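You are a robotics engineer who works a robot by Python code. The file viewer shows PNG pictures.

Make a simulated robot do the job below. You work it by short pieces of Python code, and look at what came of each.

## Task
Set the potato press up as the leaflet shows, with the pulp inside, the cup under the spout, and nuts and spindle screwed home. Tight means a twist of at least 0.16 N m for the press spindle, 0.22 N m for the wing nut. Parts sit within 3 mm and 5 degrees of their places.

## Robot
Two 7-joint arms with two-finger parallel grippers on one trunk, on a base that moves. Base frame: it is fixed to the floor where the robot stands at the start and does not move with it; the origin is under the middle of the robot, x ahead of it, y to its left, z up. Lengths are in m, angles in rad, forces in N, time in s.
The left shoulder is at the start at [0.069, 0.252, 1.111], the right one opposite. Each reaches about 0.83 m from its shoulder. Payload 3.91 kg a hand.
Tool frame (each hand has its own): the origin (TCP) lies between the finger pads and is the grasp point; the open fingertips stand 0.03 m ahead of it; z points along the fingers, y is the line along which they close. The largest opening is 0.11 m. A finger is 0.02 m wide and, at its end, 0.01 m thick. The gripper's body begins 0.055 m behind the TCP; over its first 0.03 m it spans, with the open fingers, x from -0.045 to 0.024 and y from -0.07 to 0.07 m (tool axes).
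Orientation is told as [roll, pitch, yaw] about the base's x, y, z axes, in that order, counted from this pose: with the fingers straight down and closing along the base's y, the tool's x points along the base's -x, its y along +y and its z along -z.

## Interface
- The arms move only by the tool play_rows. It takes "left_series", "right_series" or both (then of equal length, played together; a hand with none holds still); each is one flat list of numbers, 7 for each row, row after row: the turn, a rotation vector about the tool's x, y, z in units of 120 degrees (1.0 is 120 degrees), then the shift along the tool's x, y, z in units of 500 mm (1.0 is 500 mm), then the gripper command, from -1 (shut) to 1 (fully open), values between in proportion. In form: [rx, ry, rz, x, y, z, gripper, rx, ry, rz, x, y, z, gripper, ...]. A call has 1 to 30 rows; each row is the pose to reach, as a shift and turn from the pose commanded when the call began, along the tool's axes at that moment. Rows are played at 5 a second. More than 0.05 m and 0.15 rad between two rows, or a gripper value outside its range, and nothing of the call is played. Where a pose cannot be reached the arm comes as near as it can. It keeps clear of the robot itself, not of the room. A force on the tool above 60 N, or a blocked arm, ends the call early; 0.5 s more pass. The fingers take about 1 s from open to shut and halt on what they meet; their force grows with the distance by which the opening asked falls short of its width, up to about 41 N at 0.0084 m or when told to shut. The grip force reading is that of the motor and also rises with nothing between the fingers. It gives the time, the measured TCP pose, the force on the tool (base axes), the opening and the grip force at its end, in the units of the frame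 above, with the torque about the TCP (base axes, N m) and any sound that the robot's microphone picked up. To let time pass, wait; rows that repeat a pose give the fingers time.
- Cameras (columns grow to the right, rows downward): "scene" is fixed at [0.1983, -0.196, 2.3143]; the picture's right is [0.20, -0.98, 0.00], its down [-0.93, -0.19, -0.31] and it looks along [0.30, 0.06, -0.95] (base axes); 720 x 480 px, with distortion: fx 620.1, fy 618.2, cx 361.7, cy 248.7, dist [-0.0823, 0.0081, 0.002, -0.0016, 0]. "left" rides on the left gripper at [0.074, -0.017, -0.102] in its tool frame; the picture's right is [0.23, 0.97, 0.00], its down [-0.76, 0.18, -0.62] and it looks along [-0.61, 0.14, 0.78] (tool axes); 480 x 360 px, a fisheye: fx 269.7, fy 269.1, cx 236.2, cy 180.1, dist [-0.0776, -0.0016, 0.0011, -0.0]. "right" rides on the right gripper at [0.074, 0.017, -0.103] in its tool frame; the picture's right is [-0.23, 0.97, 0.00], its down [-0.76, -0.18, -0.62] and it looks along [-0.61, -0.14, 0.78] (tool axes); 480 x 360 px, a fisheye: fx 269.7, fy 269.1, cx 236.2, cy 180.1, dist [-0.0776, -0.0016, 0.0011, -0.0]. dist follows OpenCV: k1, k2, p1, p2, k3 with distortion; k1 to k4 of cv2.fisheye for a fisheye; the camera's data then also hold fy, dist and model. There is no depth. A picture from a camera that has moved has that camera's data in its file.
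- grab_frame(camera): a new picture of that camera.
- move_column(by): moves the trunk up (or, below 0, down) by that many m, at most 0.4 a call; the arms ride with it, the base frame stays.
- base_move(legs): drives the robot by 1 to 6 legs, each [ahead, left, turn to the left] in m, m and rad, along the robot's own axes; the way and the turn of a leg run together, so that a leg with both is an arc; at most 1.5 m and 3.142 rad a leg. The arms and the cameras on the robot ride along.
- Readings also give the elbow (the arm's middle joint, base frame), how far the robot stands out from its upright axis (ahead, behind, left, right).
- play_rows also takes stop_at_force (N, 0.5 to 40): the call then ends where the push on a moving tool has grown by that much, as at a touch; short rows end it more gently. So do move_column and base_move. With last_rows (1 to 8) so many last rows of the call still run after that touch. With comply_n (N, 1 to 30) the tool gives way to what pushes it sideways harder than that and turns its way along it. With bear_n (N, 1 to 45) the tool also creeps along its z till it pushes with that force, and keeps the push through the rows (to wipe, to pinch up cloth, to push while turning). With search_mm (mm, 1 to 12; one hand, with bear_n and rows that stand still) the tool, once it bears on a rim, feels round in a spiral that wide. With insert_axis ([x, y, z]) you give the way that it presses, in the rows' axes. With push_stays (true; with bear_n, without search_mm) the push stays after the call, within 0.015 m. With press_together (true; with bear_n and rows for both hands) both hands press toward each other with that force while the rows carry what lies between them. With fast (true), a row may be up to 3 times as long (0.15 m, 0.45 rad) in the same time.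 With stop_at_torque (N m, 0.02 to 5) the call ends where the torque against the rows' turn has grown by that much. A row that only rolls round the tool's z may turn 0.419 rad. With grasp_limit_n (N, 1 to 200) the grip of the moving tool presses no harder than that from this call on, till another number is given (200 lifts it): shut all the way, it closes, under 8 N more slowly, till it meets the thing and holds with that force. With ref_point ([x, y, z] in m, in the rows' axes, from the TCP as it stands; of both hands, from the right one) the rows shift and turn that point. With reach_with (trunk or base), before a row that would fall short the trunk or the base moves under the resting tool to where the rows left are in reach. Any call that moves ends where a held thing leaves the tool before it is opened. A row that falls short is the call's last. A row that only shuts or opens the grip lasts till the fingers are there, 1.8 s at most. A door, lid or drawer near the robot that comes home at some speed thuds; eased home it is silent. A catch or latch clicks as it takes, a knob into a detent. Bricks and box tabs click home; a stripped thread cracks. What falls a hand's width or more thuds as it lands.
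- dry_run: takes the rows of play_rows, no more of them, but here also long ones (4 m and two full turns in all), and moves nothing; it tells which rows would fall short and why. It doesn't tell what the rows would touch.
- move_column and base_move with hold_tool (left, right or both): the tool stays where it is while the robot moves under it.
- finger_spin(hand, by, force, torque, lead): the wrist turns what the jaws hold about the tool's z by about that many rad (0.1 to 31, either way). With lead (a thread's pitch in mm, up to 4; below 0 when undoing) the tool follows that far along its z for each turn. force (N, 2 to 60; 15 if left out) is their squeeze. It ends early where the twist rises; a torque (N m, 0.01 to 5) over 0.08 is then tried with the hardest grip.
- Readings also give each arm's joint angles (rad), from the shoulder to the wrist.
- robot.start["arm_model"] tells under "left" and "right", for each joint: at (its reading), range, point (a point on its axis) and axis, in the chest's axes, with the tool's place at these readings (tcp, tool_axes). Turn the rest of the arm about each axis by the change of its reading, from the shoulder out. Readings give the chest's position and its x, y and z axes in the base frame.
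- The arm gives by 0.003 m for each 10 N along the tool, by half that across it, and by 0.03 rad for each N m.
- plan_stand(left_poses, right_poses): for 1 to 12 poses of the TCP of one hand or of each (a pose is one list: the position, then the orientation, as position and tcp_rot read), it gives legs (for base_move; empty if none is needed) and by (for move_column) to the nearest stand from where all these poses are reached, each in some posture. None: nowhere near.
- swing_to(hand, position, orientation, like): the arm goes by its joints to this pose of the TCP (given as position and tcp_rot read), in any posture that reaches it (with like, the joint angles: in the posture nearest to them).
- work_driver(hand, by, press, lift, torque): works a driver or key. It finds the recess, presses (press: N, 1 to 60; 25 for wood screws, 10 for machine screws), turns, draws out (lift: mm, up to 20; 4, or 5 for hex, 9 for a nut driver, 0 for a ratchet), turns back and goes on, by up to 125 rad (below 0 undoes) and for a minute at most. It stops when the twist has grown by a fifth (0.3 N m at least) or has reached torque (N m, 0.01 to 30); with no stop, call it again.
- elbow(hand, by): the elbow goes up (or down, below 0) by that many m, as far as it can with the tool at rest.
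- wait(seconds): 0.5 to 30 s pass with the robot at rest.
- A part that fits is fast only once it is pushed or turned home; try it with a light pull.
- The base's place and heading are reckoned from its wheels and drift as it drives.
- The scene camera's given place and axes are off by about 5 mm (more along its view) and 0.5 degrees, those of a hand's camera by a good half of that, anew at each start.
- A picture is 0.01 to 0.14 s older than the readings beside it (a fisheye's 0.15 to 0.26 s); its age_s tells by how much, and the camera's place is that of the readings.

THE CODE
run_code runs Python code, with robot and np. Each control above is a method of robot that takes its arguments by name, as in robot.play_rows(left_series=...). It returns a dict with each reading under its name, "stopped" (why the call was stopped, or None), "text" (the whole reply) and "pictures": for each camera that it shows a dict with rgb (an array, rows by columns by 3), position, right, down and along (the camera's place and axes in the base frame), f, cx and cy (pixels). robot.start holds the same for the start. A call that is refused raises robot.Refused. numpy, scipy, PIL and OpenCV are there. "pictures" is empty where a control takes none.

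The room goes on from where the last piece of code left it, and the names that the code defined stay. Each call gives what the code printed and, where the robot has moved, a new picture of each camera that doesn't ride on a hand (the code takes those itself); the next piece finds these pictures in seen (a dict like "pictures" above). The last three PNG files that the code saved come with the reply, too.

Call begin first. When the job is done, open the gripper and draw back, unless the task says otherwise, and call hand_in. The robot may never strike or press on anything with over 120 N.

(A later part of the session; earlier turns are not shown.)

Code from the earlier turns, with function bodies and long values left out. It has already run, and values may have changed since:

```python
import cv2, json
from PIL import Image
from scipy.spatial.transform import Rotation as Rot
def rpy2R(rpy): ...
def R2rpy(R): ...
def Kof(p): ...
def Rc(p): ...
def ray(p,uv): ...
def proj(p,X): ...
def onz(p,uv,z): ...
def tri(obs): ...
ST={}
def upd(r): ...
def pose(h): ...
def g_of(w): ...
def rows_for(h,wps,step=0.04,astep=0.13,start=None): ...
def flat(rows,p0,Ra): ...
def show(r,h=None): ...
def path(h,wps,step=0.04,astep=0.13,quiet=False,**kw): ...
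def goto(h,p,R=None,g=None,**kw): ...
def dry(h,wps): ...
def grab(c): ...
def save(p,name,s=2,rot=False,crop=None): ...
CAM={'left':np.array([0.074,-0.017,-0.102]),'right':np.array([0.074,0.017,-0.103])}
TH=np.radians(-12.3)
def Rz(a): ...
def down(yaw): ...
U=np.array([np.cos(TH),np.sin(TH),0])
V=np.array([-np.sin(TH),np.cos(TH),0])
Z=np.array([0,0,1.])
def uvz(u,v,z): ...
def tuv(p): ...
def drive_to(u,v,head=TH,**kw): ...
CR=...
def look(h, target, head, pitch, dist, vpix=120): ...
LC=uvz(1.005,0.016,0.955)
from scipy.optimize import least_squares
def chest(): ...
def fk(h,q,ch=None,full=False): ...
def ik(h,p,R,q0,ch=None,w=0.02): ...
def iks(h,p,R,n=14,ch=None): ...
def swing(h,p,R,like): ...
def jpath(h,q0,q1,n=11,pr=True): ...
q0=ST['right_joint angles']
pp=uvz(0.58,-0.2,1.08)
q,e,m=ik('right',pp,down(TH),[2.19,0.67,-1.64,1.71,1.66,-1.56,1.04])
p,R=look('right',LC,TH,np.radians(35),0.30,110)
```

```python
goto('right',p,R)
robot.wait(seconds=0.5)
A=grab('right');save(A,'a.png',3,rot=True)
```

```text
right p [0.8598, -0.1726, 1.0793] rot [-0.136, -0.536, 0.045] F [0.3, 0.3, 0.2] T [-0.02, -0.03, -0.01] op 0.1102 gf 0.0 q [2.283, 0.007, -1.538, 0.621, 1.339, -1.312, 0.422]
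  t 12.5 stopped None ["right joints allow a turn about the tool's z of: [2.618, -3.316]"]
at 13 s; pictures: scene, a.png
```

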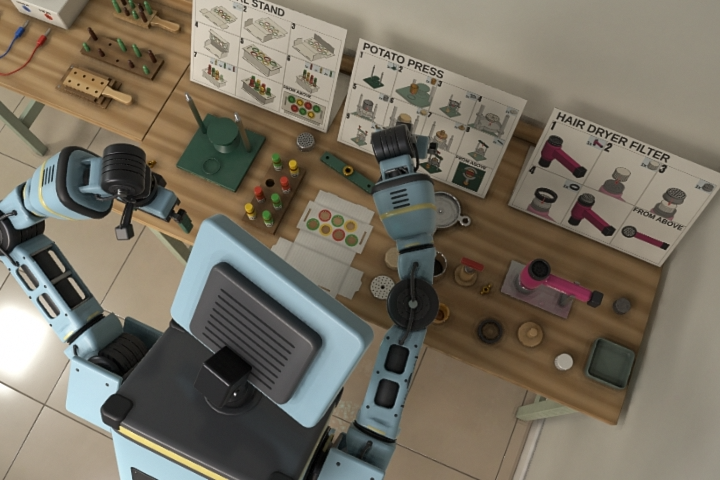

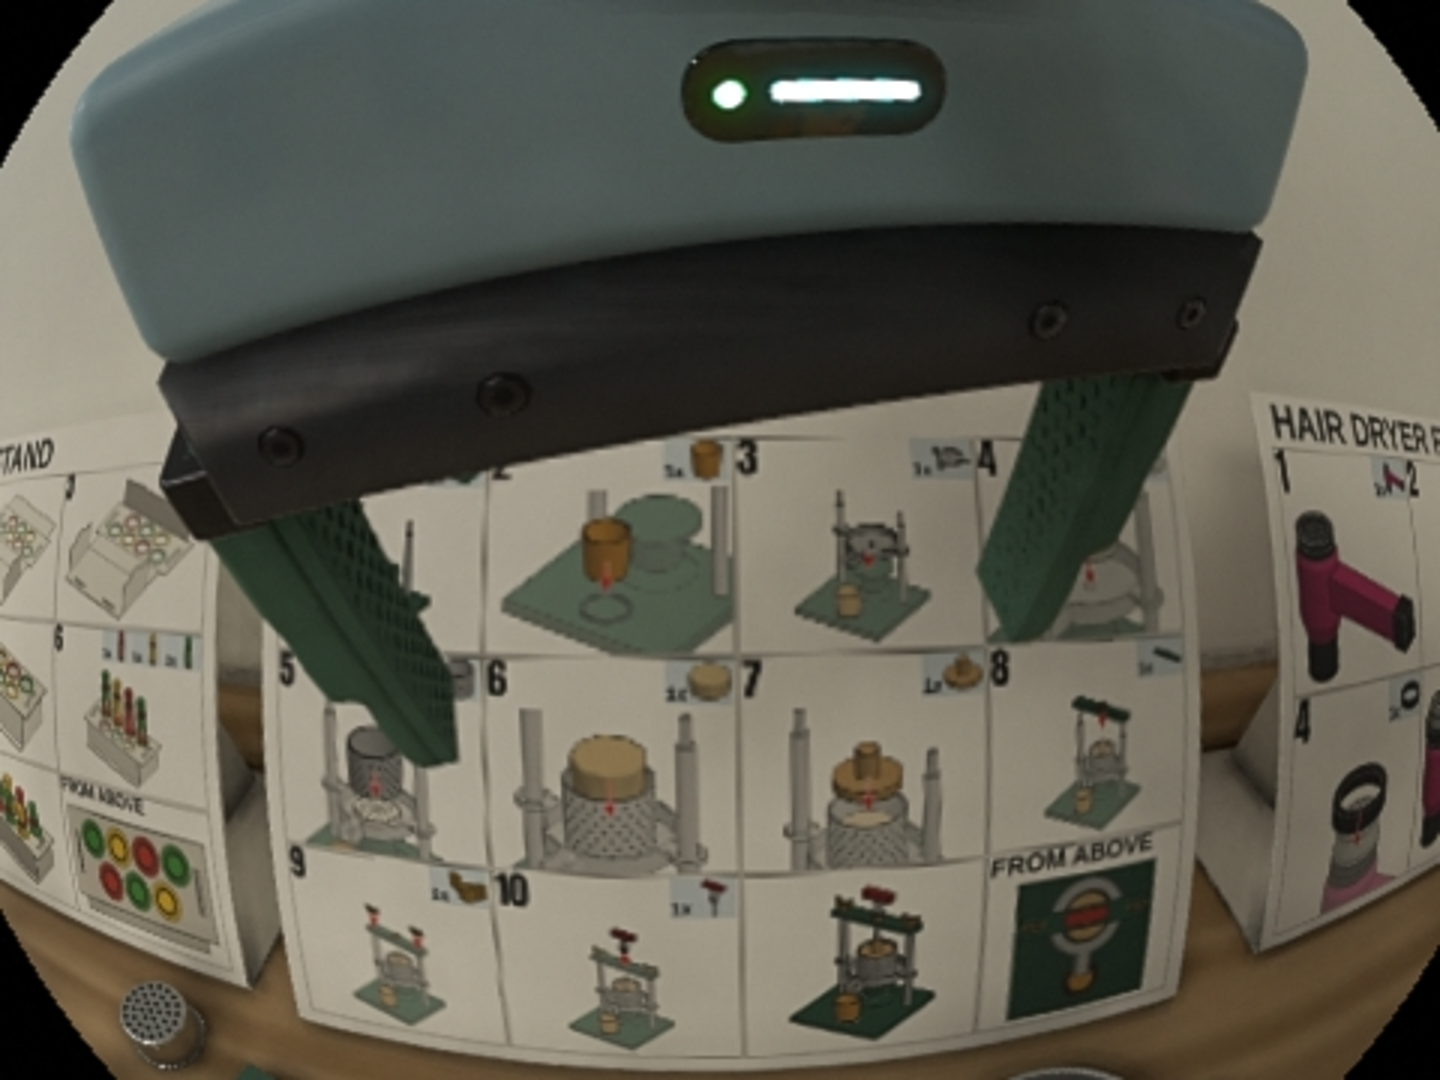

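```python
p,R=pose('right');goto('right',p-0.08*U,R)
drive_to(0.18,0.08)
up=uvz(0.47,0,0.883)
def rect(P,c,w=0.24,hh=0.18,n=5000):
    xs=np.linspace(w/2,-w/2,int(w*n));ys=np.linspace(hh/2,-hh/2,int(hh*n))
    X=c+xs[None,:,None]*V+ys[:,None,None]*up
    uv=proj(P,X.reshape(-1,3)).reshape(len(ys),len(xs),2).astype(np.float32)
    return cv2.remap(P['rgb'],uv[...,0],uv[...,1],cv2.INTER_CUBIC)
LV={}
for name,(dv,du) in {'tr':(-0.10,0.03),'tl':(0.07,0.03)}.items():
    c=LC+dv*V+du*up
    p,R=look('right',c,TH,np.radians(35),0.21,150);print(tuv(p),tuv(p+0.03*R[:,2]))
    n=uvz(-0.883,0,0.47);print('tip clearance',[(p+0.03*R[:,2]+s*0.065*R[:,1]-LC)@n for s in(-1,1)],'body',[(p-0.055*R[:,2]-0.045*R[:,0]+s*0.07*R[:,1]-LC)@n for s in(-1,1)])
    dry('right',[(p,R)])
```

```text
right p [0.7775, -0.1588, 1.0785] rot [-0.137, -0.54, 0.043] F [-0.8, -0.9, 0.6] T [0.01, -0.04, 0.01] op 0.1102 gf 0.0 q [2.354, 0.278, -1.593, 1.272, 1.335, -1.4, 0.801]
  t 13.9 stopped None ["right joints allow a turn about the tool's z of: [2.269, -3.665]"]
left p [0.6044, 0.2503, 1.1983] rot [0.0, 0.001, -0.206] F [0.7, -0.7, 0.4] T [0.04, 0.04, 0.05] op 0.1099 gf 0.0 q [2.812, 1.033, -1.518, 1.96, -0.916, 2.021, -2.047]
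right p [0.8344, -0.1745, 1.0778] rot [-0.134, -0.536, 0.042] F [-0.9, 0.4, 0.2] T [0.02, 0.02, -0.01] op 0.1102 gf 0.1 q [2.354, 0.276, -1.592, 1.271, 1.339, -1.403, 0.799]
  t 15.2 stopped None []
[0.1904, 0.0378, -0.211] [0.709, 0.3, 0.591, 0.381] [0.2417, 0.028, 1.1164]
[ 0.9545 -0.0865  1.0383] [ 0.9662 -0.0864  1.0106]
tip clearance [np.float64(0.051079771475989764), np.float64(0.06968775148816794)] body [np.float64(0.08887965394293684), np.float64(0.10891901703297477)]
every row is in reach
[0.9545 0.0835 1.0383] [0.9662 0.0836 1.0106]
tip clearance [np.float64(0.05107977147598979), np.float64(0.06968775148816797)] body [np.float64(0.08887965394293687), np.float64(0.10891901703297481)]
right hand would fall short: row 1 (row 1: the arm is stretched; short by 0.046 m and 0.052 rad; no clear posture reaches the last pose from here; it does with the base 0.2 m ahead and 0.0 to the left; with reach_with the robot looks for a place from which the rows are in reach)
at 15 s; pictures: scene
```

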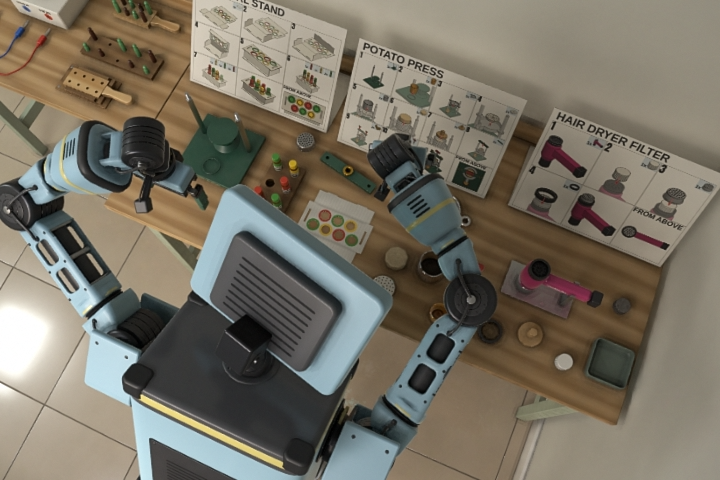

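```python
for name,(dv,du,hd,pit,dist) in {'tr':(-0.10,0.03,0,35,0.21),'tl':(0.09,0.02,0.3,35,0.22),'b':(-0.02,-0.07,0.1,42,0.21)}.items():
    c=LC+dv*V+du*up
    p,R=look('right',c,TH+hd,np.radians(pit),dist,150);print(tuv(p))
    print('tip clearance',[(p+0.03*R[:,2]+s*0.065*R[:,1]-LC)@n for s in(-1,1)])
    goto('right',p,R,step=0.025,quiet=True);robot.wait(seconds=0.5)
    LV[name]=grab('right')
    Image.fromarray(rect(LV[name],c,0.28,0.2)).save(name+'.png')
```

```text
[ 0.9545 -0.0865  1.0383]
tip clearance [np.float64(0.051079771475989764), np.float64(0.06968775148816794)]
[0.9456 0.0821 1.0352]
tip clearance [np.float64(0.04197909726212919), np.float64(0.09256816055446945)]
[ 0.9155 -0.0122  0.9574]
tip clearance [np.float64(0.04325869823989612), np.float64(0.0755308436244469)]
at 21 s; pictures: scene, tr.png, tl.png, b.png
```

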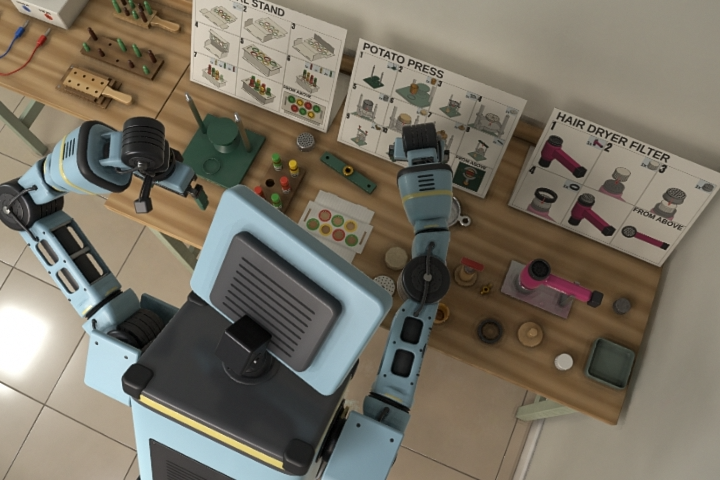

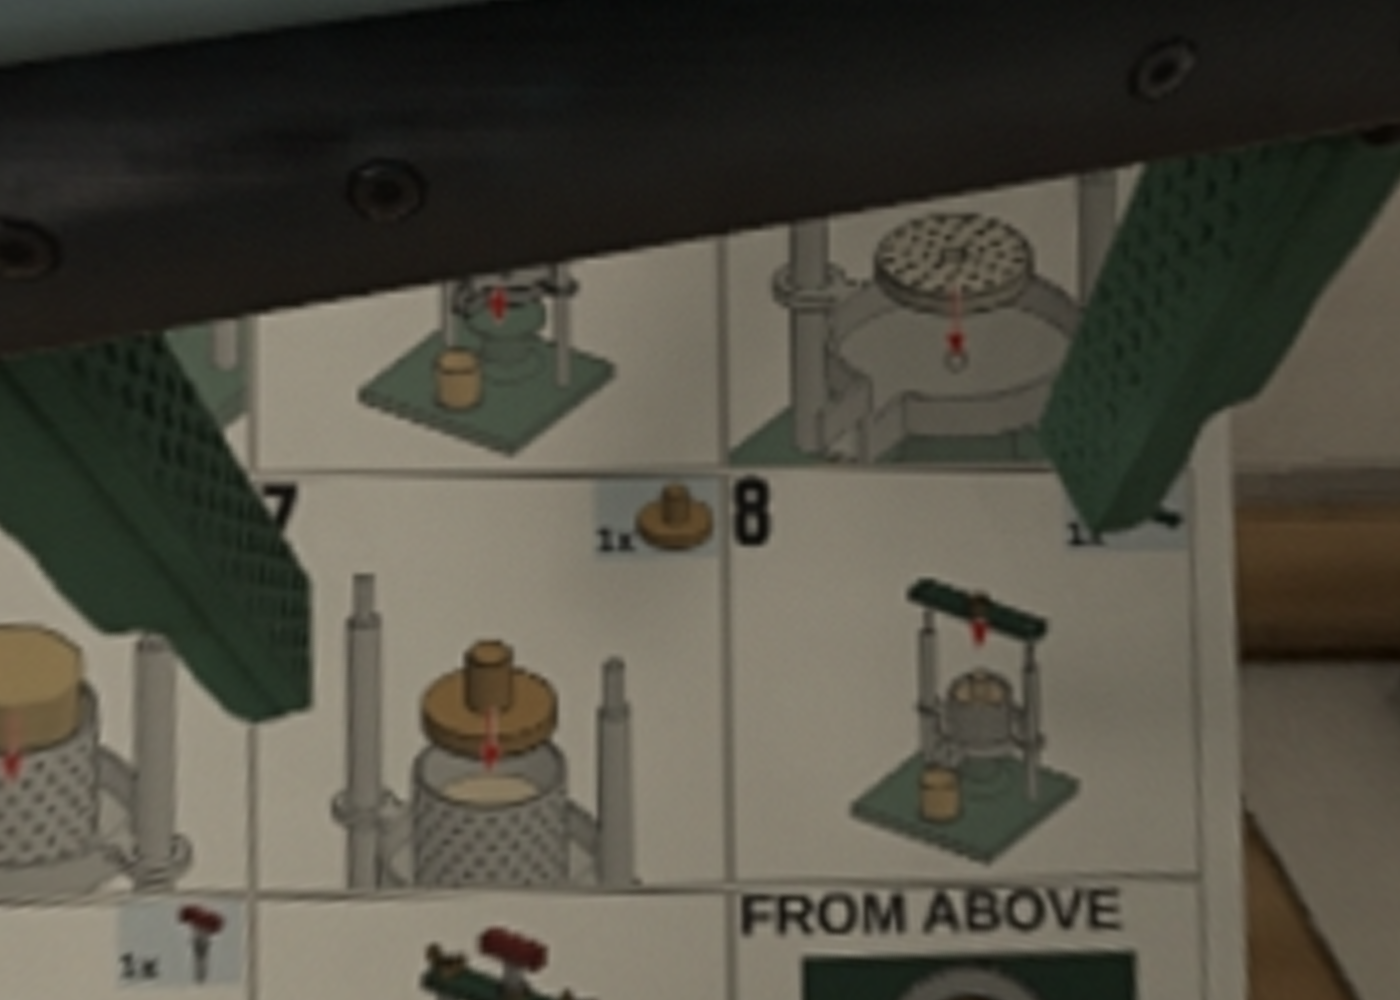

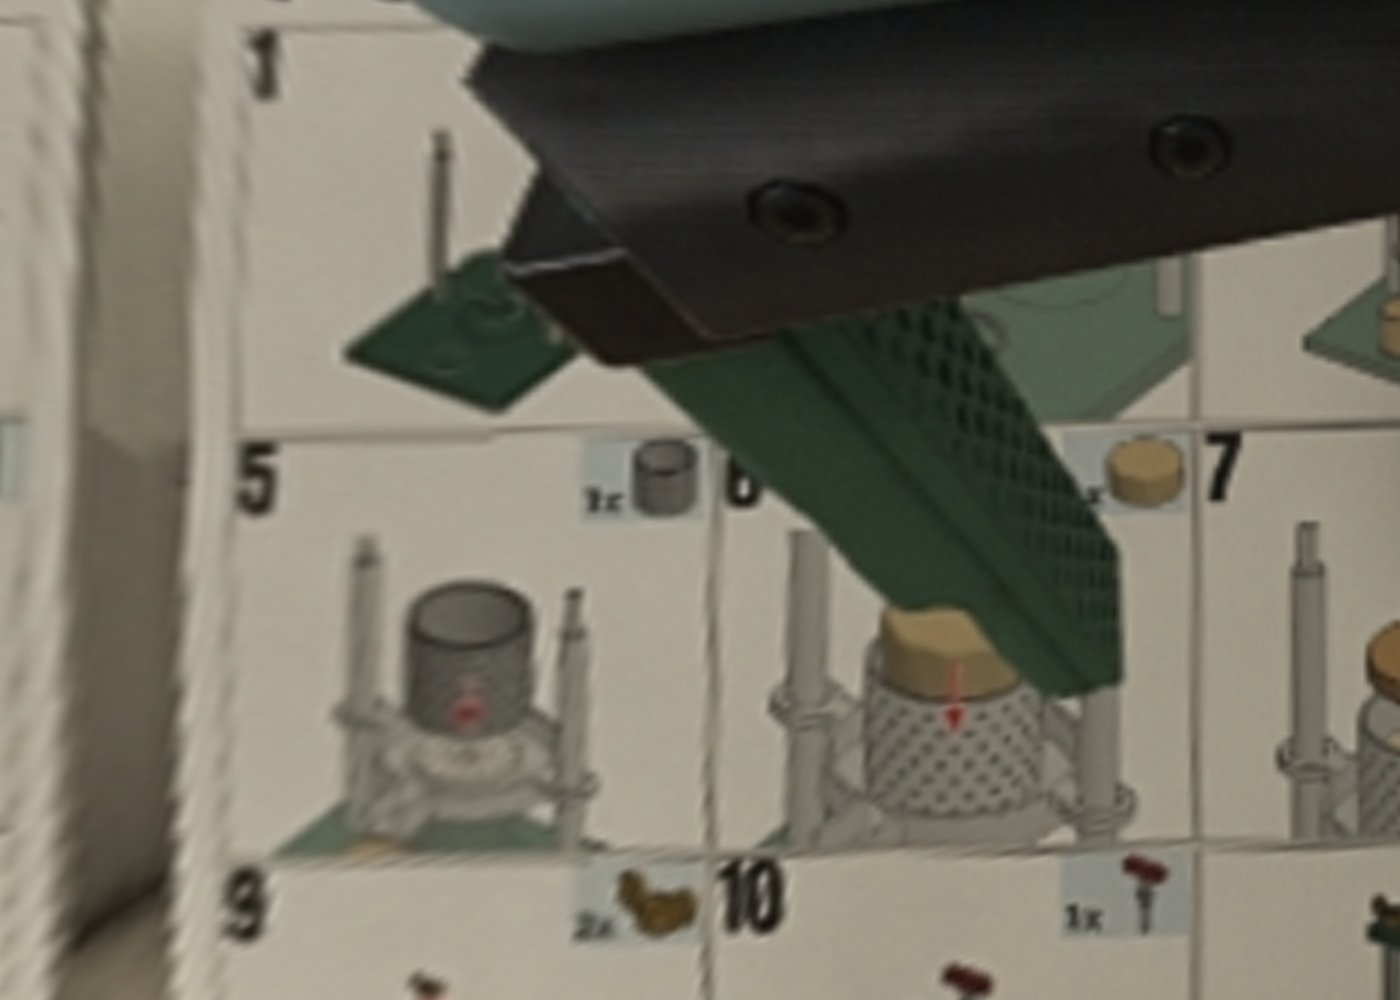

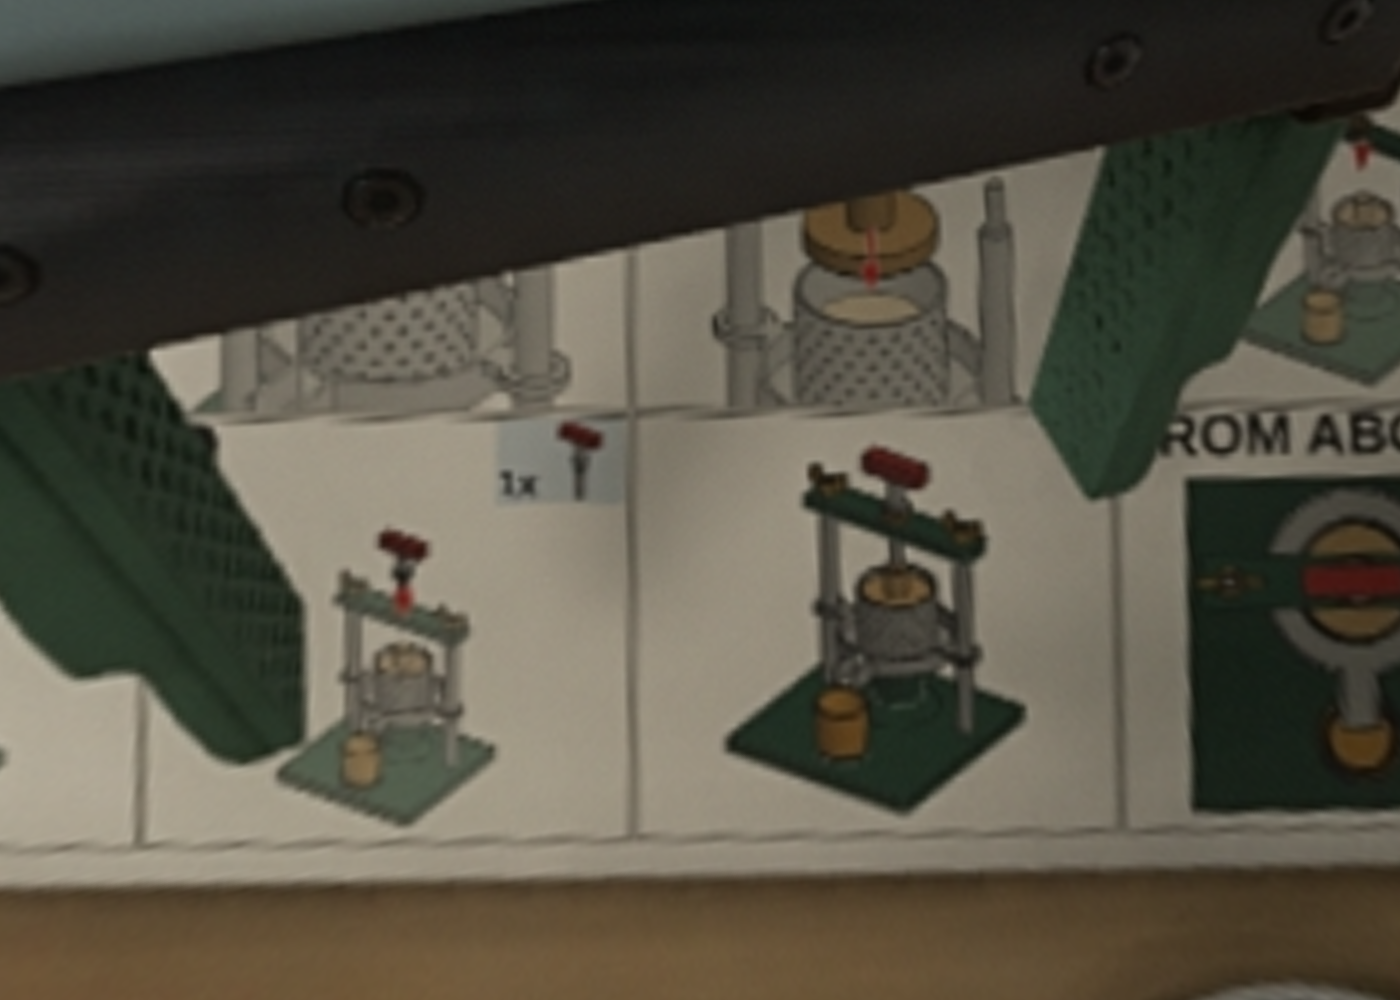

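```python
OBS={}
def snap(h,name,s=3,sv=True,w=True):
    if w: upd(robot.wait(seconds=0.5))
    P=grab(h);P=dict(P);P['hand']=h;P['tp'],P['tR']=pose(h);P['base']=list(ST['robot x, y, heading']);P['op']=ST[h+'_opening'];OBS[name]=P
    if sv: save2(P,name+'.png',s)
    return P
def gam(a,g=0.7): return (255*(a/255.)**g).astype(np.uint8)
def save2(P,fn,s=3,crop=None):
    im=Image.fromarray(gam(P['rgb']))
    if crop is None: crop=(0,0,480,280) if P['model']=='fisheye' else (0,0,720,480)
    im=im.crop(crop);im=im.resize((int(im.width*s),int(im.height*s)),Image.BICUBIC);im.save(fn)
p,R=pose('right')
path('right',[(p-0.06*U+0.05*Z,R),(uvz(0.80,-0.10,0.98),down(TH+0.2))],step=0.03)
snap('right','tray1')
goto('right',uvz(0.63,-0.08,0.98),down(TH+0.2),step=0.03)
snap('right','parts1')
goto('right',uvz(0.63,-0.27,1.03),down(TH+0.2),step=0.03)
snap('right','parts2');
```

```text
right p [0.7589, -0.2676, 0.9808] rot [0.006, 0.003, -0.017] F [-1.0, -0.7, 0.5] T [-0.04, 0.0, 0.05] op 0.1102 gf 0.1 q [2.159, 0.454, -1.497, 1.211, 1.604, -1.693, 0.569]
  t 22.6 stopped None ["right joints allow a turn about the tool's z of: [2.443, -3.491]"]
right p [0.5978, -0.2123, 0.9804] rot [0.001, 0.001, -0.02] F [0.1, -0.4, 0.3] T [0.02, 0.01, 0.01] op 0.1102 gf 0.0 q [2.159, 0.707, -1.468, 1.997, 1.689, -1.686, 1.108]
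  t 24.7 stopped None ["right joints allow a turn about the tool's z of: [1.92, -4.014]"]
right p [0.5567, -0.3978, 1.0304] rot [-0.001, -0.006, -0.008] F [0.0, 0.5, 0.4] T [-0.01, 0.02, 0.03] op 0.1102 gf 0.0 q [2.232, 1.164, -1.395, 1.955, 1.742, -1.834, 0.616]
  t 27.0 stopped None ["right joints allow a turn about the tool's z of: [2.269, -3.491]"]
at 27 s; pictures: scene, tray1.png, parts1.png, parts2.png
```

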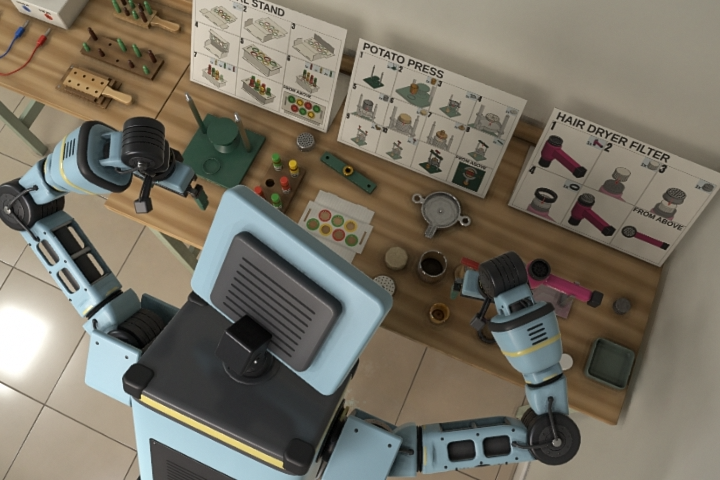

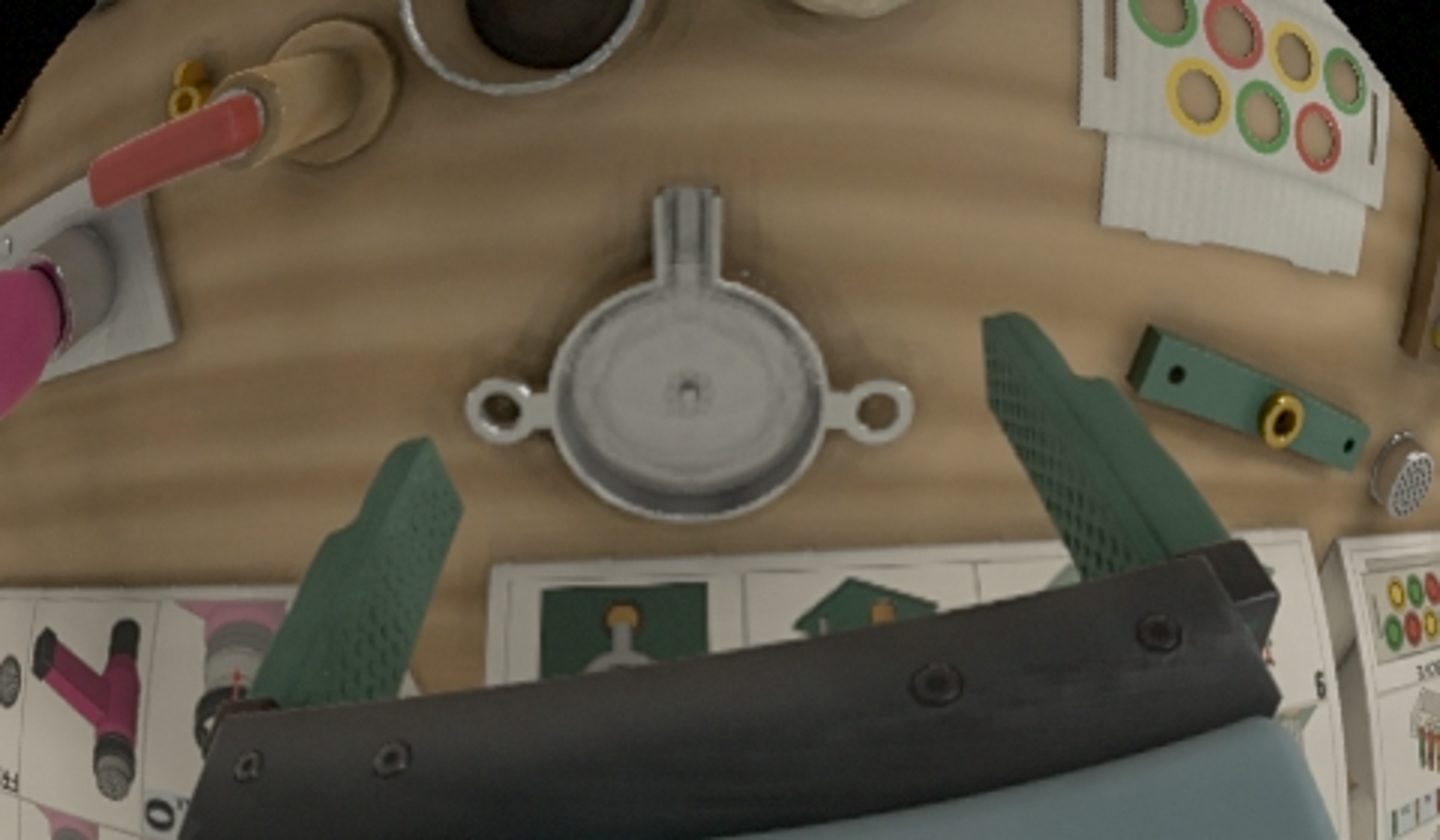

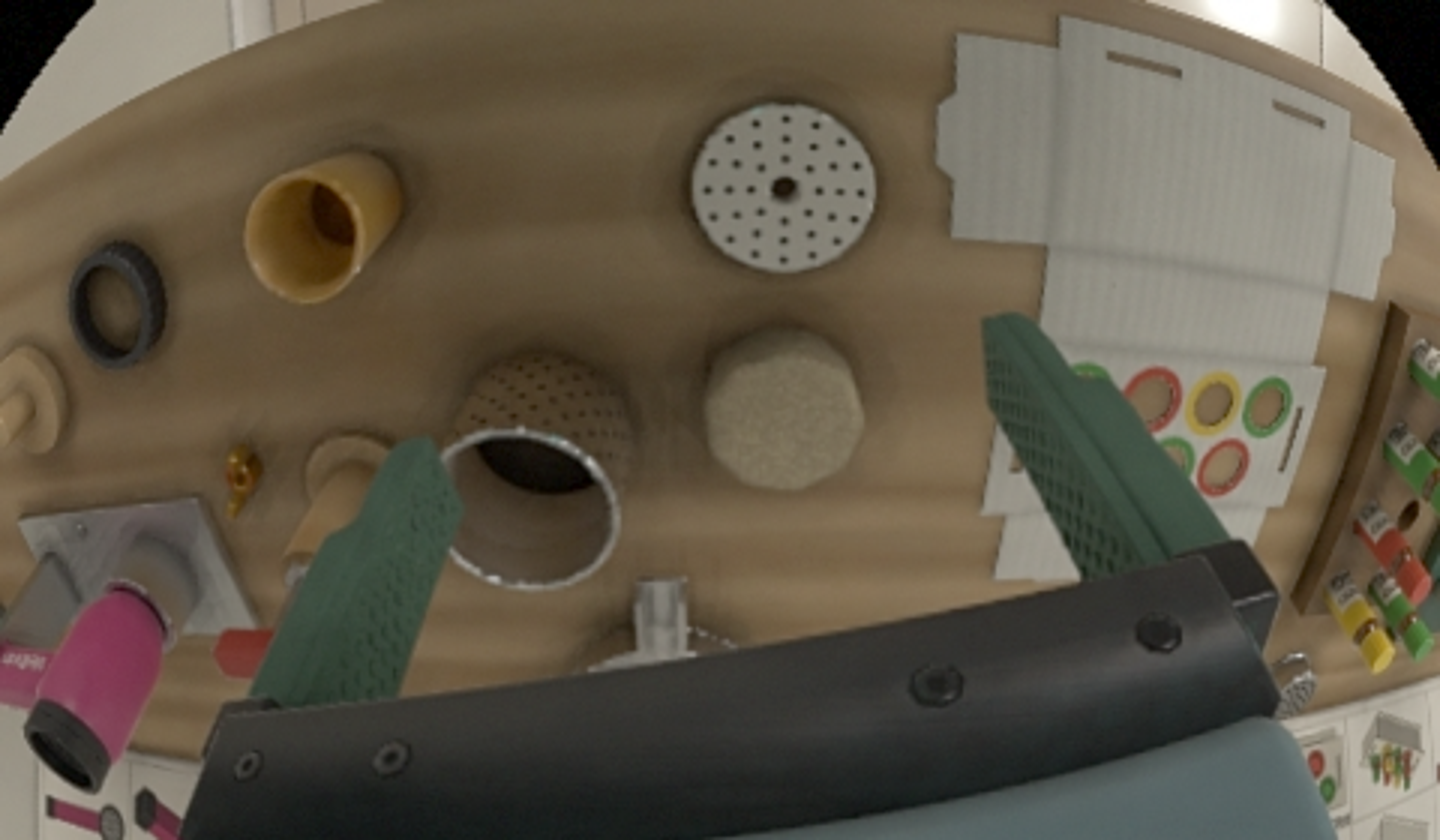

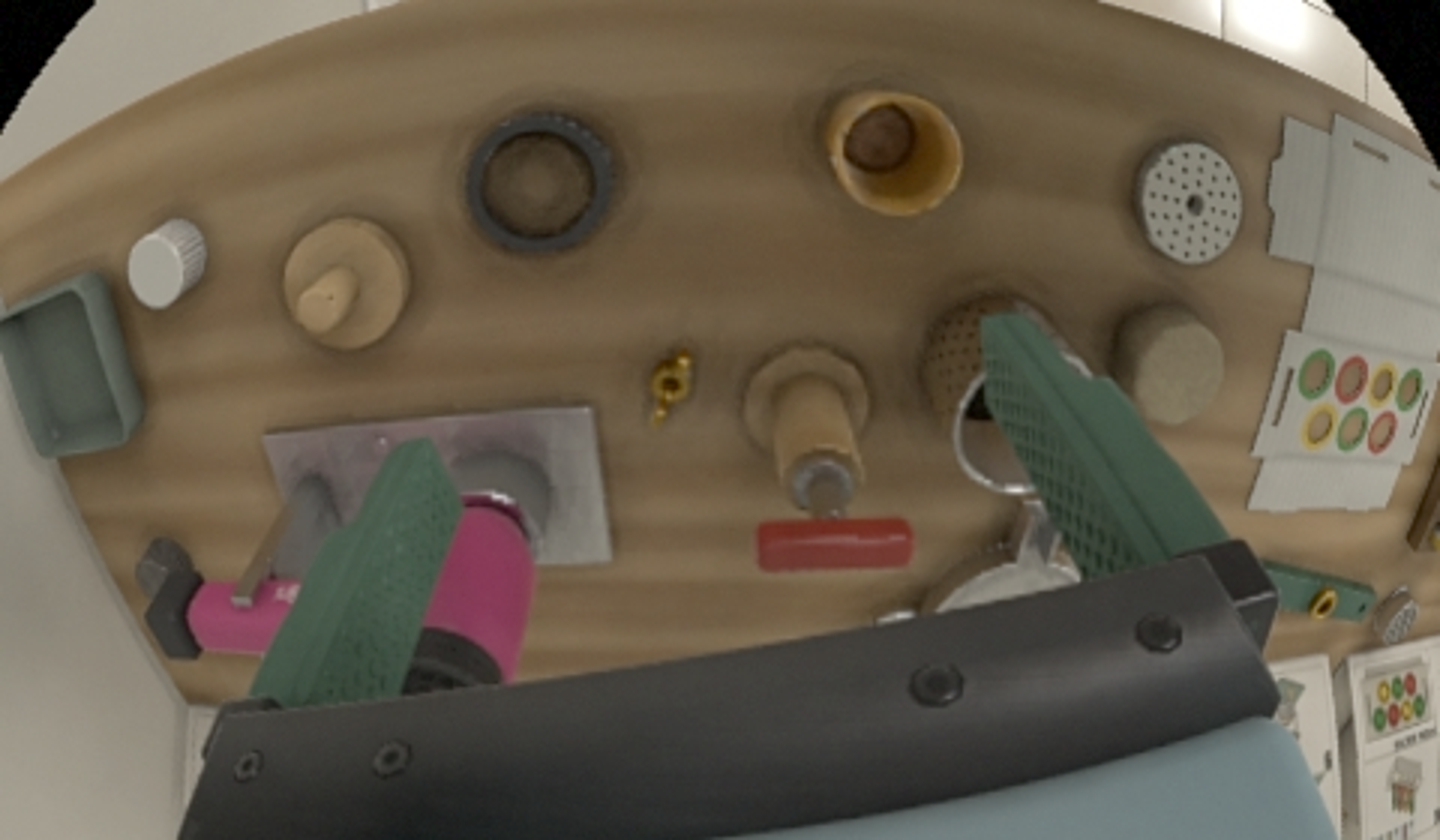

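```python
DISC=uvz(0.605,-0.05,0.833)
C0=uvz(0.65,0.0,0.825)
views=[(0,60,0.30,140),(0.9,60,0.26,130),(1.7,65,0.26,110),(2.4,65,0.28,110),(0.5,75,0.22,110),(-0.6,55,0.25,150),(-1.3,62,0.27,120),(-1.9,66,0.27,110),(-0.3,45,0.30,170),(0.0,80,0.22,120)]
wp=[]
for hd,pit,dist,vp in views:
    p,R=look('right',C0,TH+hd,np.radians(pit),dist,vp);wp.append((p,R));print(tuv(p),R2rpy(R))
dry('right',wp[:5])
dry('right',wp[5:])
```

```text
[ 0.5742 -0.0025  0.9844] [ 0.0011 -0.0024  0.0128]
[ 0.6196 -0.0423  0.9526] [-0.0073 -0.0386  0.913 ]
[ 0.6567 -0.0326  0.962 ] [-0.0044 -0.026   1.7129]
[ 0.6824 -0.0263  0.9802] [-0.0044 -0.026   2.4129]
[ 0.6524 -0.0015  0.9271] [0.0352 0.144  0.5152]
[0.5956 0.0342 0.9332] [-0.0102 -0.0512 -0.5869]
[0.6346 0.0462 0.966 ] [-0.0078 -0.0408 -1.287 ]
[0.6589 0.0338 0.9717] [-0.0005 -0.009  -1.8872]
[0.5311 0.0342 0.949 ] [-0.0331 -0.1488 -0.2846]
[ 0.656  -0.0025  0.9249] [0.0645 0.2651 0.0212]
every row is in reach
every row is in reach
at 27 s; pictures: scene
```

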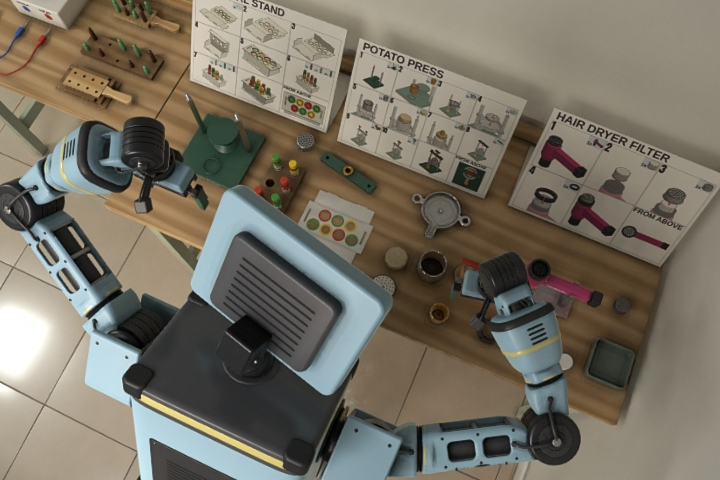

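```python
goto('right',uvz(0.6,-0.05,1.04),down(TH+0.2),quiet=True)
for i,(p,R) in enumerate(wp):
    r=goto('right',p,R,quiet=True);snap('right','cal%d'%i,sv=False)
    print(i,(pose('right')[0]-p).round(4),ST['right_joint angles'])
goto('right',uvz(0.6,-0.05,1.02),down(TH+0.2),quiet=True)
def ortho(P,c,z,w=0.3,hh=0.3,n=3000):
    # picture: up=+u, left=+v ; c=(u,v)
    vs=c[1]+w/2-(np.arange(int(w*n))+0.5)/n;us=c[0]+hh/2-(np.arange(int(hh*n))+0.5)/n
    X=us[:,None,None]*U+vs[None,:,None]*V+z*Z
    uv=proj(P,X.reshape(-1,3)).reshape(len(us),len(vs),2).astype(np.float32)
    return cv2.remap(P['rgb'],uv[...,0],uv[...,1],cv2.INTER_CUBIC)
ims=[gam(ortho(OBS['cal%d'%i],(0.65,0.03),0.825,0.3,0.3,1300)) for i in range(10)]
Image.fromarray(np.vstack([np.hstack(ims[:5]),np.hstack(ims[5:])])).save('a.png')
```

```text
0 [-0.0002  0.0003  0.0004] [2.222, 0.51, -1.485, 2.089, 1.747, -1.642, 1.368]
1 [0.001  0.0005 0.0005] [2.149, 0.63, -1.494, 2.032, 1.644, -1.613, 0.279]
2 [-0.0008  0.0019 -0.0017] [2.159, 0.559, -1.471, 1.855, 1.669, -1.656, -0.614]
3 [-0.0014 -0.0003  0.0003] [2.18, 0.499, -1.447, 1.714, 1.691, -1.717, -1.393]
4 [ 0.0015 -0.0005  0.0017] [2.154, 0.403, -1.581, 1.7, 1.735, -1.681, 0.583]
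5 [-0.0009  0.0009  0.0008] [2.236, 0.382, -1.618, 1.995, 1.639, -1.546, 1.981]
6 [-0.0001 -0.0014  0.0001] [2.276, 0.325, -1.6, 1.782, 1.731, -1.599, 2.531]
7 [-0.      0.0009 -0.0009] [2.421, 0.33, -1.78, 1.71, 1.866, -1.45, 3.005]
8 [ 0.0014  0.0013 -0.0008] [2.402, 0.339, -1.714, 2.232, 1.648, -1.447, 1.955]
9 [-0.0023 -0.0009 -0.0001] [2.225, 0.412, -1.703, 1.616, 1.941, -1.588, 0.958]
at 54 s; pictures: scene, a.png
```

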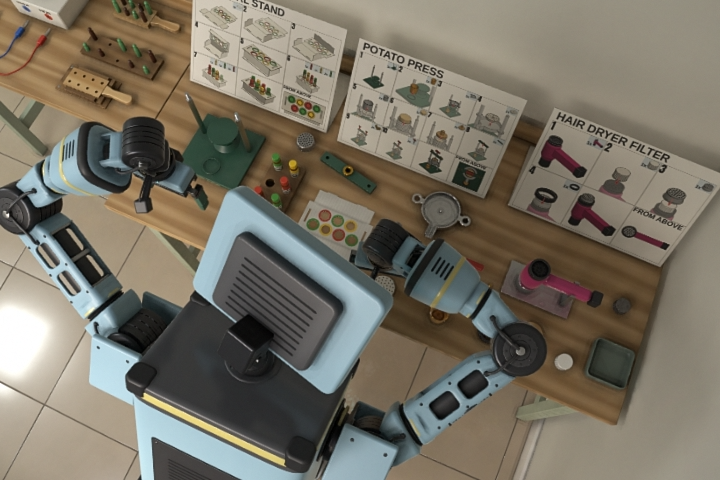

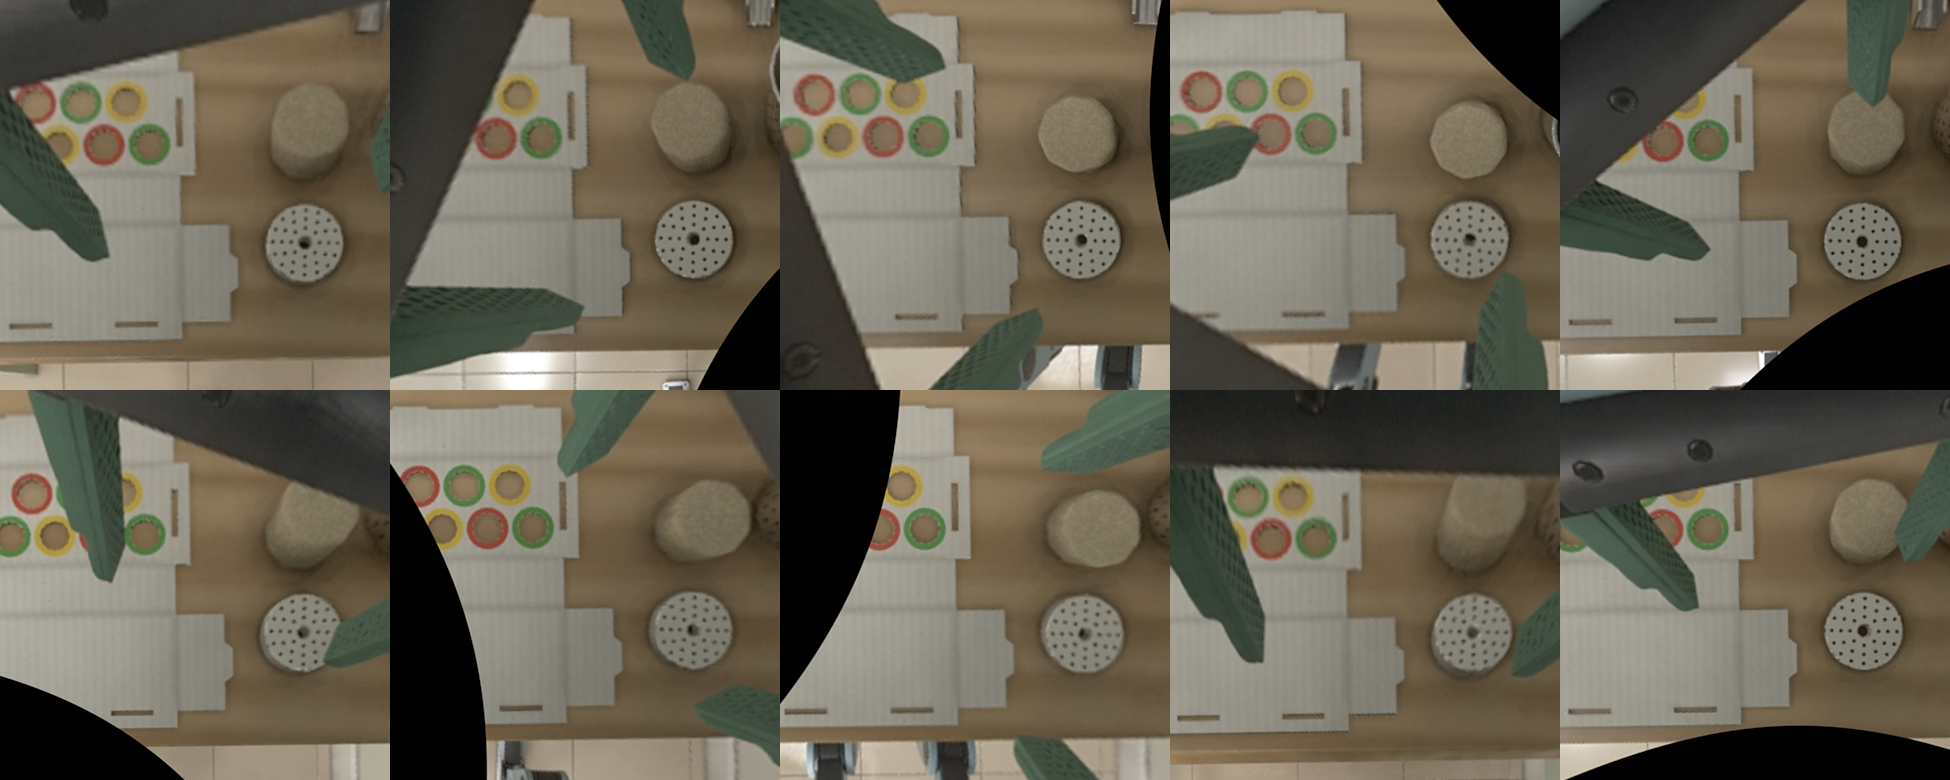

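```python
names=['cal%d'%i for i in range(10)]+['parts1','parts2','tray1']
for nme in names:
    P=OBS[nme];print(nme,P['tR'].T@(P['position']-P['tp']),Rot.from_matrix(CR['right'].T@P['tR'].T@Rc(P)).as_rotvec())
# features: (ref view, u, v, z, half size)
def o2uv(c,w,hh,n,x,y): return c[0]+hh/2-(y+0.5)/n, c[1]+w/2-(x+0.5)/n
def f_(view,x,y,z,hs):
    u,v=o2uv((0.65,0.03),.3,.3,1300,x%390,y%390);P=OBS[view];uv=proj(P,uvz(u,v,0.825));return (view,tuv(onz(P,uv,z)),hs)
F=[f_('cal4',1862,241,0.825,0.019),f_('cal2',928,135,.817,0.016),f_('cal2',884,134,.817,0.016),f_('cal2',859,94,.817,0.016),f_('cal2',814,94,.817,0.016),f_('cal3',1292,90,.817,0.016),
f_('cal4',1695,320,.817,0.022),f_('cal4',1590,322,.817,0.02),f_('cal2',1005,222,.817,0.014),f_('cal2',962,85,.817,0.024),f_('cal2',1008,310,.817,0.014)]
def match(view,X,hs,P,rng=0.009,n=4000):
    T=cv2.cvtColor(ortho(OBS[view],X[:2],X[2],2*hs,2*hs,n),cv2.COLOR_RGB2LAB).astype(np.float32)
    I=cv2.cvtColor(ortho(P,X[:2],X[2],2*(hs+rng),2*(hs+rng),n),cv2.COLOR_RGB2LAB).astype(np.float32)
    m=cv2.matchTemplate(I,T,cv2.TM_CCOEFF_NORMED);_,s,_,(x,y)=cv2.minMaxLoc(m)
    cx=(I.shape[1]-T.shape[1])/2;cy=(I.shape[0]-T.shape[0])/2
    return s,proj(P,uvz(X[0]-(y-cy)/n,X[1]-(x-cx)/n,X[2]))
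M=[]
for j,(view,X,hs) in enumerate(F):
    row=[]
    for nme in names:
        s,uv=match(view,X,hs,OBS[nme]);row.append(round(s,2))
        if s>0.86 and 5<uv[0]<475 and 5<uv[1]<250: M.append((nme,j,uv))
    print(j,X,row)
def camcorr(P,d):
    Q=dict(P);R=Rc(P);Q['position']=np.array(P['position'])+R@d[:3];R=R@Rot.from_rotvec(d[3:6]).as_matrix();Q['right'],Q['down'],Q['along']=R.T;return Q
def res(x,pervw=True):
    d=x[:6];Xs=x[6:6+3*len(F)].reshape(-1,3);e=x[6+3*len(F):].reshape(-1,6)
    Ps={nme:camcorr(camcorr(OBS[nme],d),e[i]) for i,nme in enumerate(names)}
    r=[(proj(Ps[nme],Xs[j])-uv)/0.3 for nme,j,uv in M]
    return np.r_[np.concatenate(r),d[:3]/0.003,d[3:]/0.006,(e/np.array([.0005]*3+[.002]*3)).ravel()]
x0=np.r_[np.zeros(6),np.concatenate([uvz(*f[1]) for f in F]),np.zeros(6*len(names))]
s=least_squares(res,x0,loss='soft_l1',x_scale=0.001,max_nfev=30)
print('d',s.x[:6]);print(np.array([tuv(X) for X in s.x[6:6+3*len(F)].reshape(-1,3)]));print(s.x[6+3*len(F):].reshape(-1,6));print(np.std(s.fun[:2*len(M)])*0.3,len(M))
cov=np.linalg.inv(s.jac.T@s.jac);print(np.sqrt(np.diag(cov))[:9])
```

```text
cal0 [ 0.0746  0.0171 -0.1001] [-0.0035  0.0009  0.0038]
cal1 [ 0.0735  0.0186 -0.1021] [-0.0016 -0.0006  0.003 ]
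cal2 [ 0.073   0.0169 -0.1029] [-0.0023  0.0003  0.0038]
cal3 [ 0.0742  0.0157 -0.1029] [-0.0036 -0.0007  0.0027]
cal4 [ 0.0729  0.0189 -0.1013] [-0.0013  0.0035  0.0021]
cal5 [ 0.0737  0.0185 -0.1   ] [-0.002  -0.0011  0.0028]
cal6 [ 0.0734  0.0204 -0.1011] [-0.0018 -0.      0.0015]
cal7 [ 0.0739  0.0176 -0.1021] [-0.0056 -0.0014  0.0047]
cal8 [ 0.0748  0.0173 -0.1005] [-0.0014  0.0004  0.0012]
cal9 [ 0.073   0.0176 -0.102 ] [-0.0028  0.0002  0.0004]
parts1 [ 0.0731  0.0174 -0.1019] [-0.0046  0.0017  0.0022]
parts2 [ 0.0743  0.0193 -0.1025] [-0.0004 -0.0004  0.0039]
tray1 [ 0.0709  0.0164 -0.1023] [-0.0023 -0.0006  0.0018]
0 [ 0.6142 -0.0527  0.825 ] [0.95, 0.96, 0.95, 0.93, 1.0, 0.95, 0.93, 0.92, 0.91, 0.97, 0.96, 0.91, 0.0]
1 [0.6968 0.0717 0.817 ] [0.95, 0.97, 1.0, 0.97, 0.97, 0.93, 0.95, 0.95, 0.93, 0.97, 0.22, 0.94, 0.34]
2 [0.6976 0.1067 0.817 ] [0.96, 0.82, 1.0, 0.88, 0.52, 0.39, 0.95, 0.37, 0.94, 0.67, 0.49, 0.94, 0.7]
3 [0.7294 0.1265 0.817 ] [0.95, 0.28, 1.0, 0.97, 0.17, 0.34, 0.95, 0.12, 0.88, 0.29, 0.26, 0.92, 0.95]
4 [0.7294 0.1623 0.817 ] [0.38, 0.19, 1.0, 0.97, 0.08, 0.93, 0.51, 0.0, 0.31, 0.31, 0.84, 0.93, 0.95]
5 [0.7301 0.0909 0.817 ] [0.94, 0.91, 0.3, 1.0, 0.2, 0.44, 0.96, 0.29, 0.91, 0.33, 0.12, 0.91, 0.97]
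6 [0.5517 0.0796 0.817 ] [0.98, 0.03, 0.98, 0.97, 1.0, 0.77, 0.99, 0.98, 0.98, 0.91, 0.99, 0.96, 0.0]
7 [0.5501 0.1634 0.817 ] [0.96, -0.06, 0.2, 0.51, 1.0, 0.29, 0.0, 0.84, 0.95, 0.99, 0.98, 0.16, 0.0]
8 [0.6276 0.0104 0.817 ] [0.98, 0.99, 1.0, 0.98, 0.99, 0.98, 0.98, 0.98, 0.98, 0.98, 0.98, 0.97, 0.0]
9 [0.7366 0.0446 0.817 ] [0.7, 0.72, 1.0, 0.72, 0.86, 0.71, 0.46, 0.71, 0.56, 0.37, 0.06, 0.71, 0.73]
10 [0.5576 0.008  0.817 ] [0.78, 0.75, 1.0, 0.84, 0.79, 0.79, 0.81, 0.83, 0.76, 0.8, 0.76, 0.68, 0.0]
d [ 0.0009  0.0002 -0.0032 -0.0028 -0.0003  0.0052]
[[ 0.6136 -0.0528  0.8272]
 [ 0.6962  0.0693  0.8202]
 [ 0.6972  0.1043  0.8201]
 [ 0.7291  0.124   0.8201]
 [ 0.7293  0.16    0.8198]
 [ 0.7301  0.0873  0.8203]
 [ 0.5522  0.0799  0.8205]
 [ 0.5509  0.1632  0.8208]
 [ 0.6268  0.0085  0.8203]
 [ 0.7281  0.0256  0.8464]
 [ 0.5804 -0.0187  0.8729]]
[[ 0.0005  0.0005  0.0001 -0.0018  0.0012  0.0002]
 [ 0.0004 -0.0001  0.0001  0.0004  0.0021 -0.    ]
 [-0.0001 -0.0002 -0.      0.0009 -0.0003  0.0003]
 [ 0.0005 -0.     -0.0003  0.0003  0.0019  0.0003]
 [-0.0005  0.0003  0.0002 -0.001  -0.0027  0.0001]
 [-0.      0.0003 -0.0002 -0.0011 -0.     -0.    ]
 [-0.001  -0.0001  0.      0.0005 -0.0039 -0.0006]
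 [ 0.     -0.0005 -0.0001  0.0029  0.0002 -0.0003]
 [ 0.      0.0003 -0.0005 -0.0016  0.0009  0.0004]
 [-0.0001 -0.0002  0.0004  0.0001 -0.0007 -0.0003]
 [ 0.0002 -0.0002  0.      0.0005  0.0004  0.0002]
 [-0.0002  0.0003  0.0002 -0.0022 -0.0025  0.0009]
 [-0.     -0.0003 -0.0002  0.0019  0.0007 -0.0009]]
0.09292904850807171 77
code17:34: RuntimeWarning: invalid value encountered in sqrt
  cov=np.linalg.inv(s.jac.T@s.jac);print(np.sqrt(np.diag(cov))[:9])
[0.0006 0.001  0.0009 0.0018 0.0023 0.0025 0.0004 0.0003 0.0009]
at 54 s; pictures: none, as the robot has not moved
```

```python
M=[m for m in M if m[1]<9];F=F[:9]
CAMr=np.mean([OBS[n_]['tR'].T@(OBS[n_]['position']-OBS[n_]['tp']) for n_ in names],0)
CRr=Rot.from_matrix([OBS[n_]['tR'].T@Rc(OBS[n_]) for n_ in names]).mean().as_matrix();print(CAMr,CRr.T)
CAM['right']=CAMr;CR['right']=CRr
def blend(P,w):
    h=P['hand'];Q=dict(P);pos=P['tp']+P['tR']@CAM[h];R=P['tR']@CR[h]
    Q['position']=(1-w)*P['position']+w*pos;Ra=Rc(P);Rn=Ra@Rot.from_rotvec(w*Rot.from_matrix(Ra.T@R).as_rotvec()).as_matrix();Q['right'],Q['down'],Q['along']=Rn.T;return Q
for w in(0,0.25,0.5,1):
    B={n_:blend(OBS[n_],w) for n_ in names}
    def res2(x):
        Xs=x[6:].reshape(-1,3);Ps={n_:camcorr(B[n_],x[:6]) for n_ in names}
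        return np.r_[np.concatenate([(proj(Ps[n_],Xs[j])-uv)/1.0 for n_,j,uv in M]),x[:3]/0.003,x[3:6]/0.006]
    s2=least_squares(res2,np.r_[np.zeros(6),np.concatenate([uvz(*f[1]) for f in F])],x_scale=0.001)
    print(w,np.std(s2.fun[:-6]),s2.x[:6],s2.x[8::3])
```

```text
[ 0.0735  0.0178 -0.1017] [[-0.2274  0.9738 -0.0002]
 [-0.7616 -0.178  -0.6231]
 [-0.6068 -0.1416  0.7821]]
0 0.6975453699438582 [-0.     -0.0012 -0.003  -0.007   0.0022  0.0069] [0.8267 0.8201 0.8197 0.8198 0.8191 0.8197 0.8201 0.8206 0.8199]
0.25 0.5161779422002507 [ 0.0001 -0.0006 -0.0032 -0.0061  0.0013  0.0069] [0.8273 0.8207 0.8204 0.8205 0.8199 0.8205 0.8207 0.8211 0.8205]
0.5 0.38502189335014053 [ 0.0003 -0.0001 -0.0034 -0.0052  0.0005  0.0069] [0.828  0.8214 0.8211 0.8212 0.8206 0.8213 0.8214 0.8216 0.8212]
1 0.4675132330798221 [ 0.0006  0.0011 -0.0039 -0.0034 -0.0014  0.0069] [0.8294 0.8227 0.8225 0.8227 0.8222 0.8231 0.8227 0.8226 0.8225]
at 54 s; pictures: none, as the robot has not moved
```

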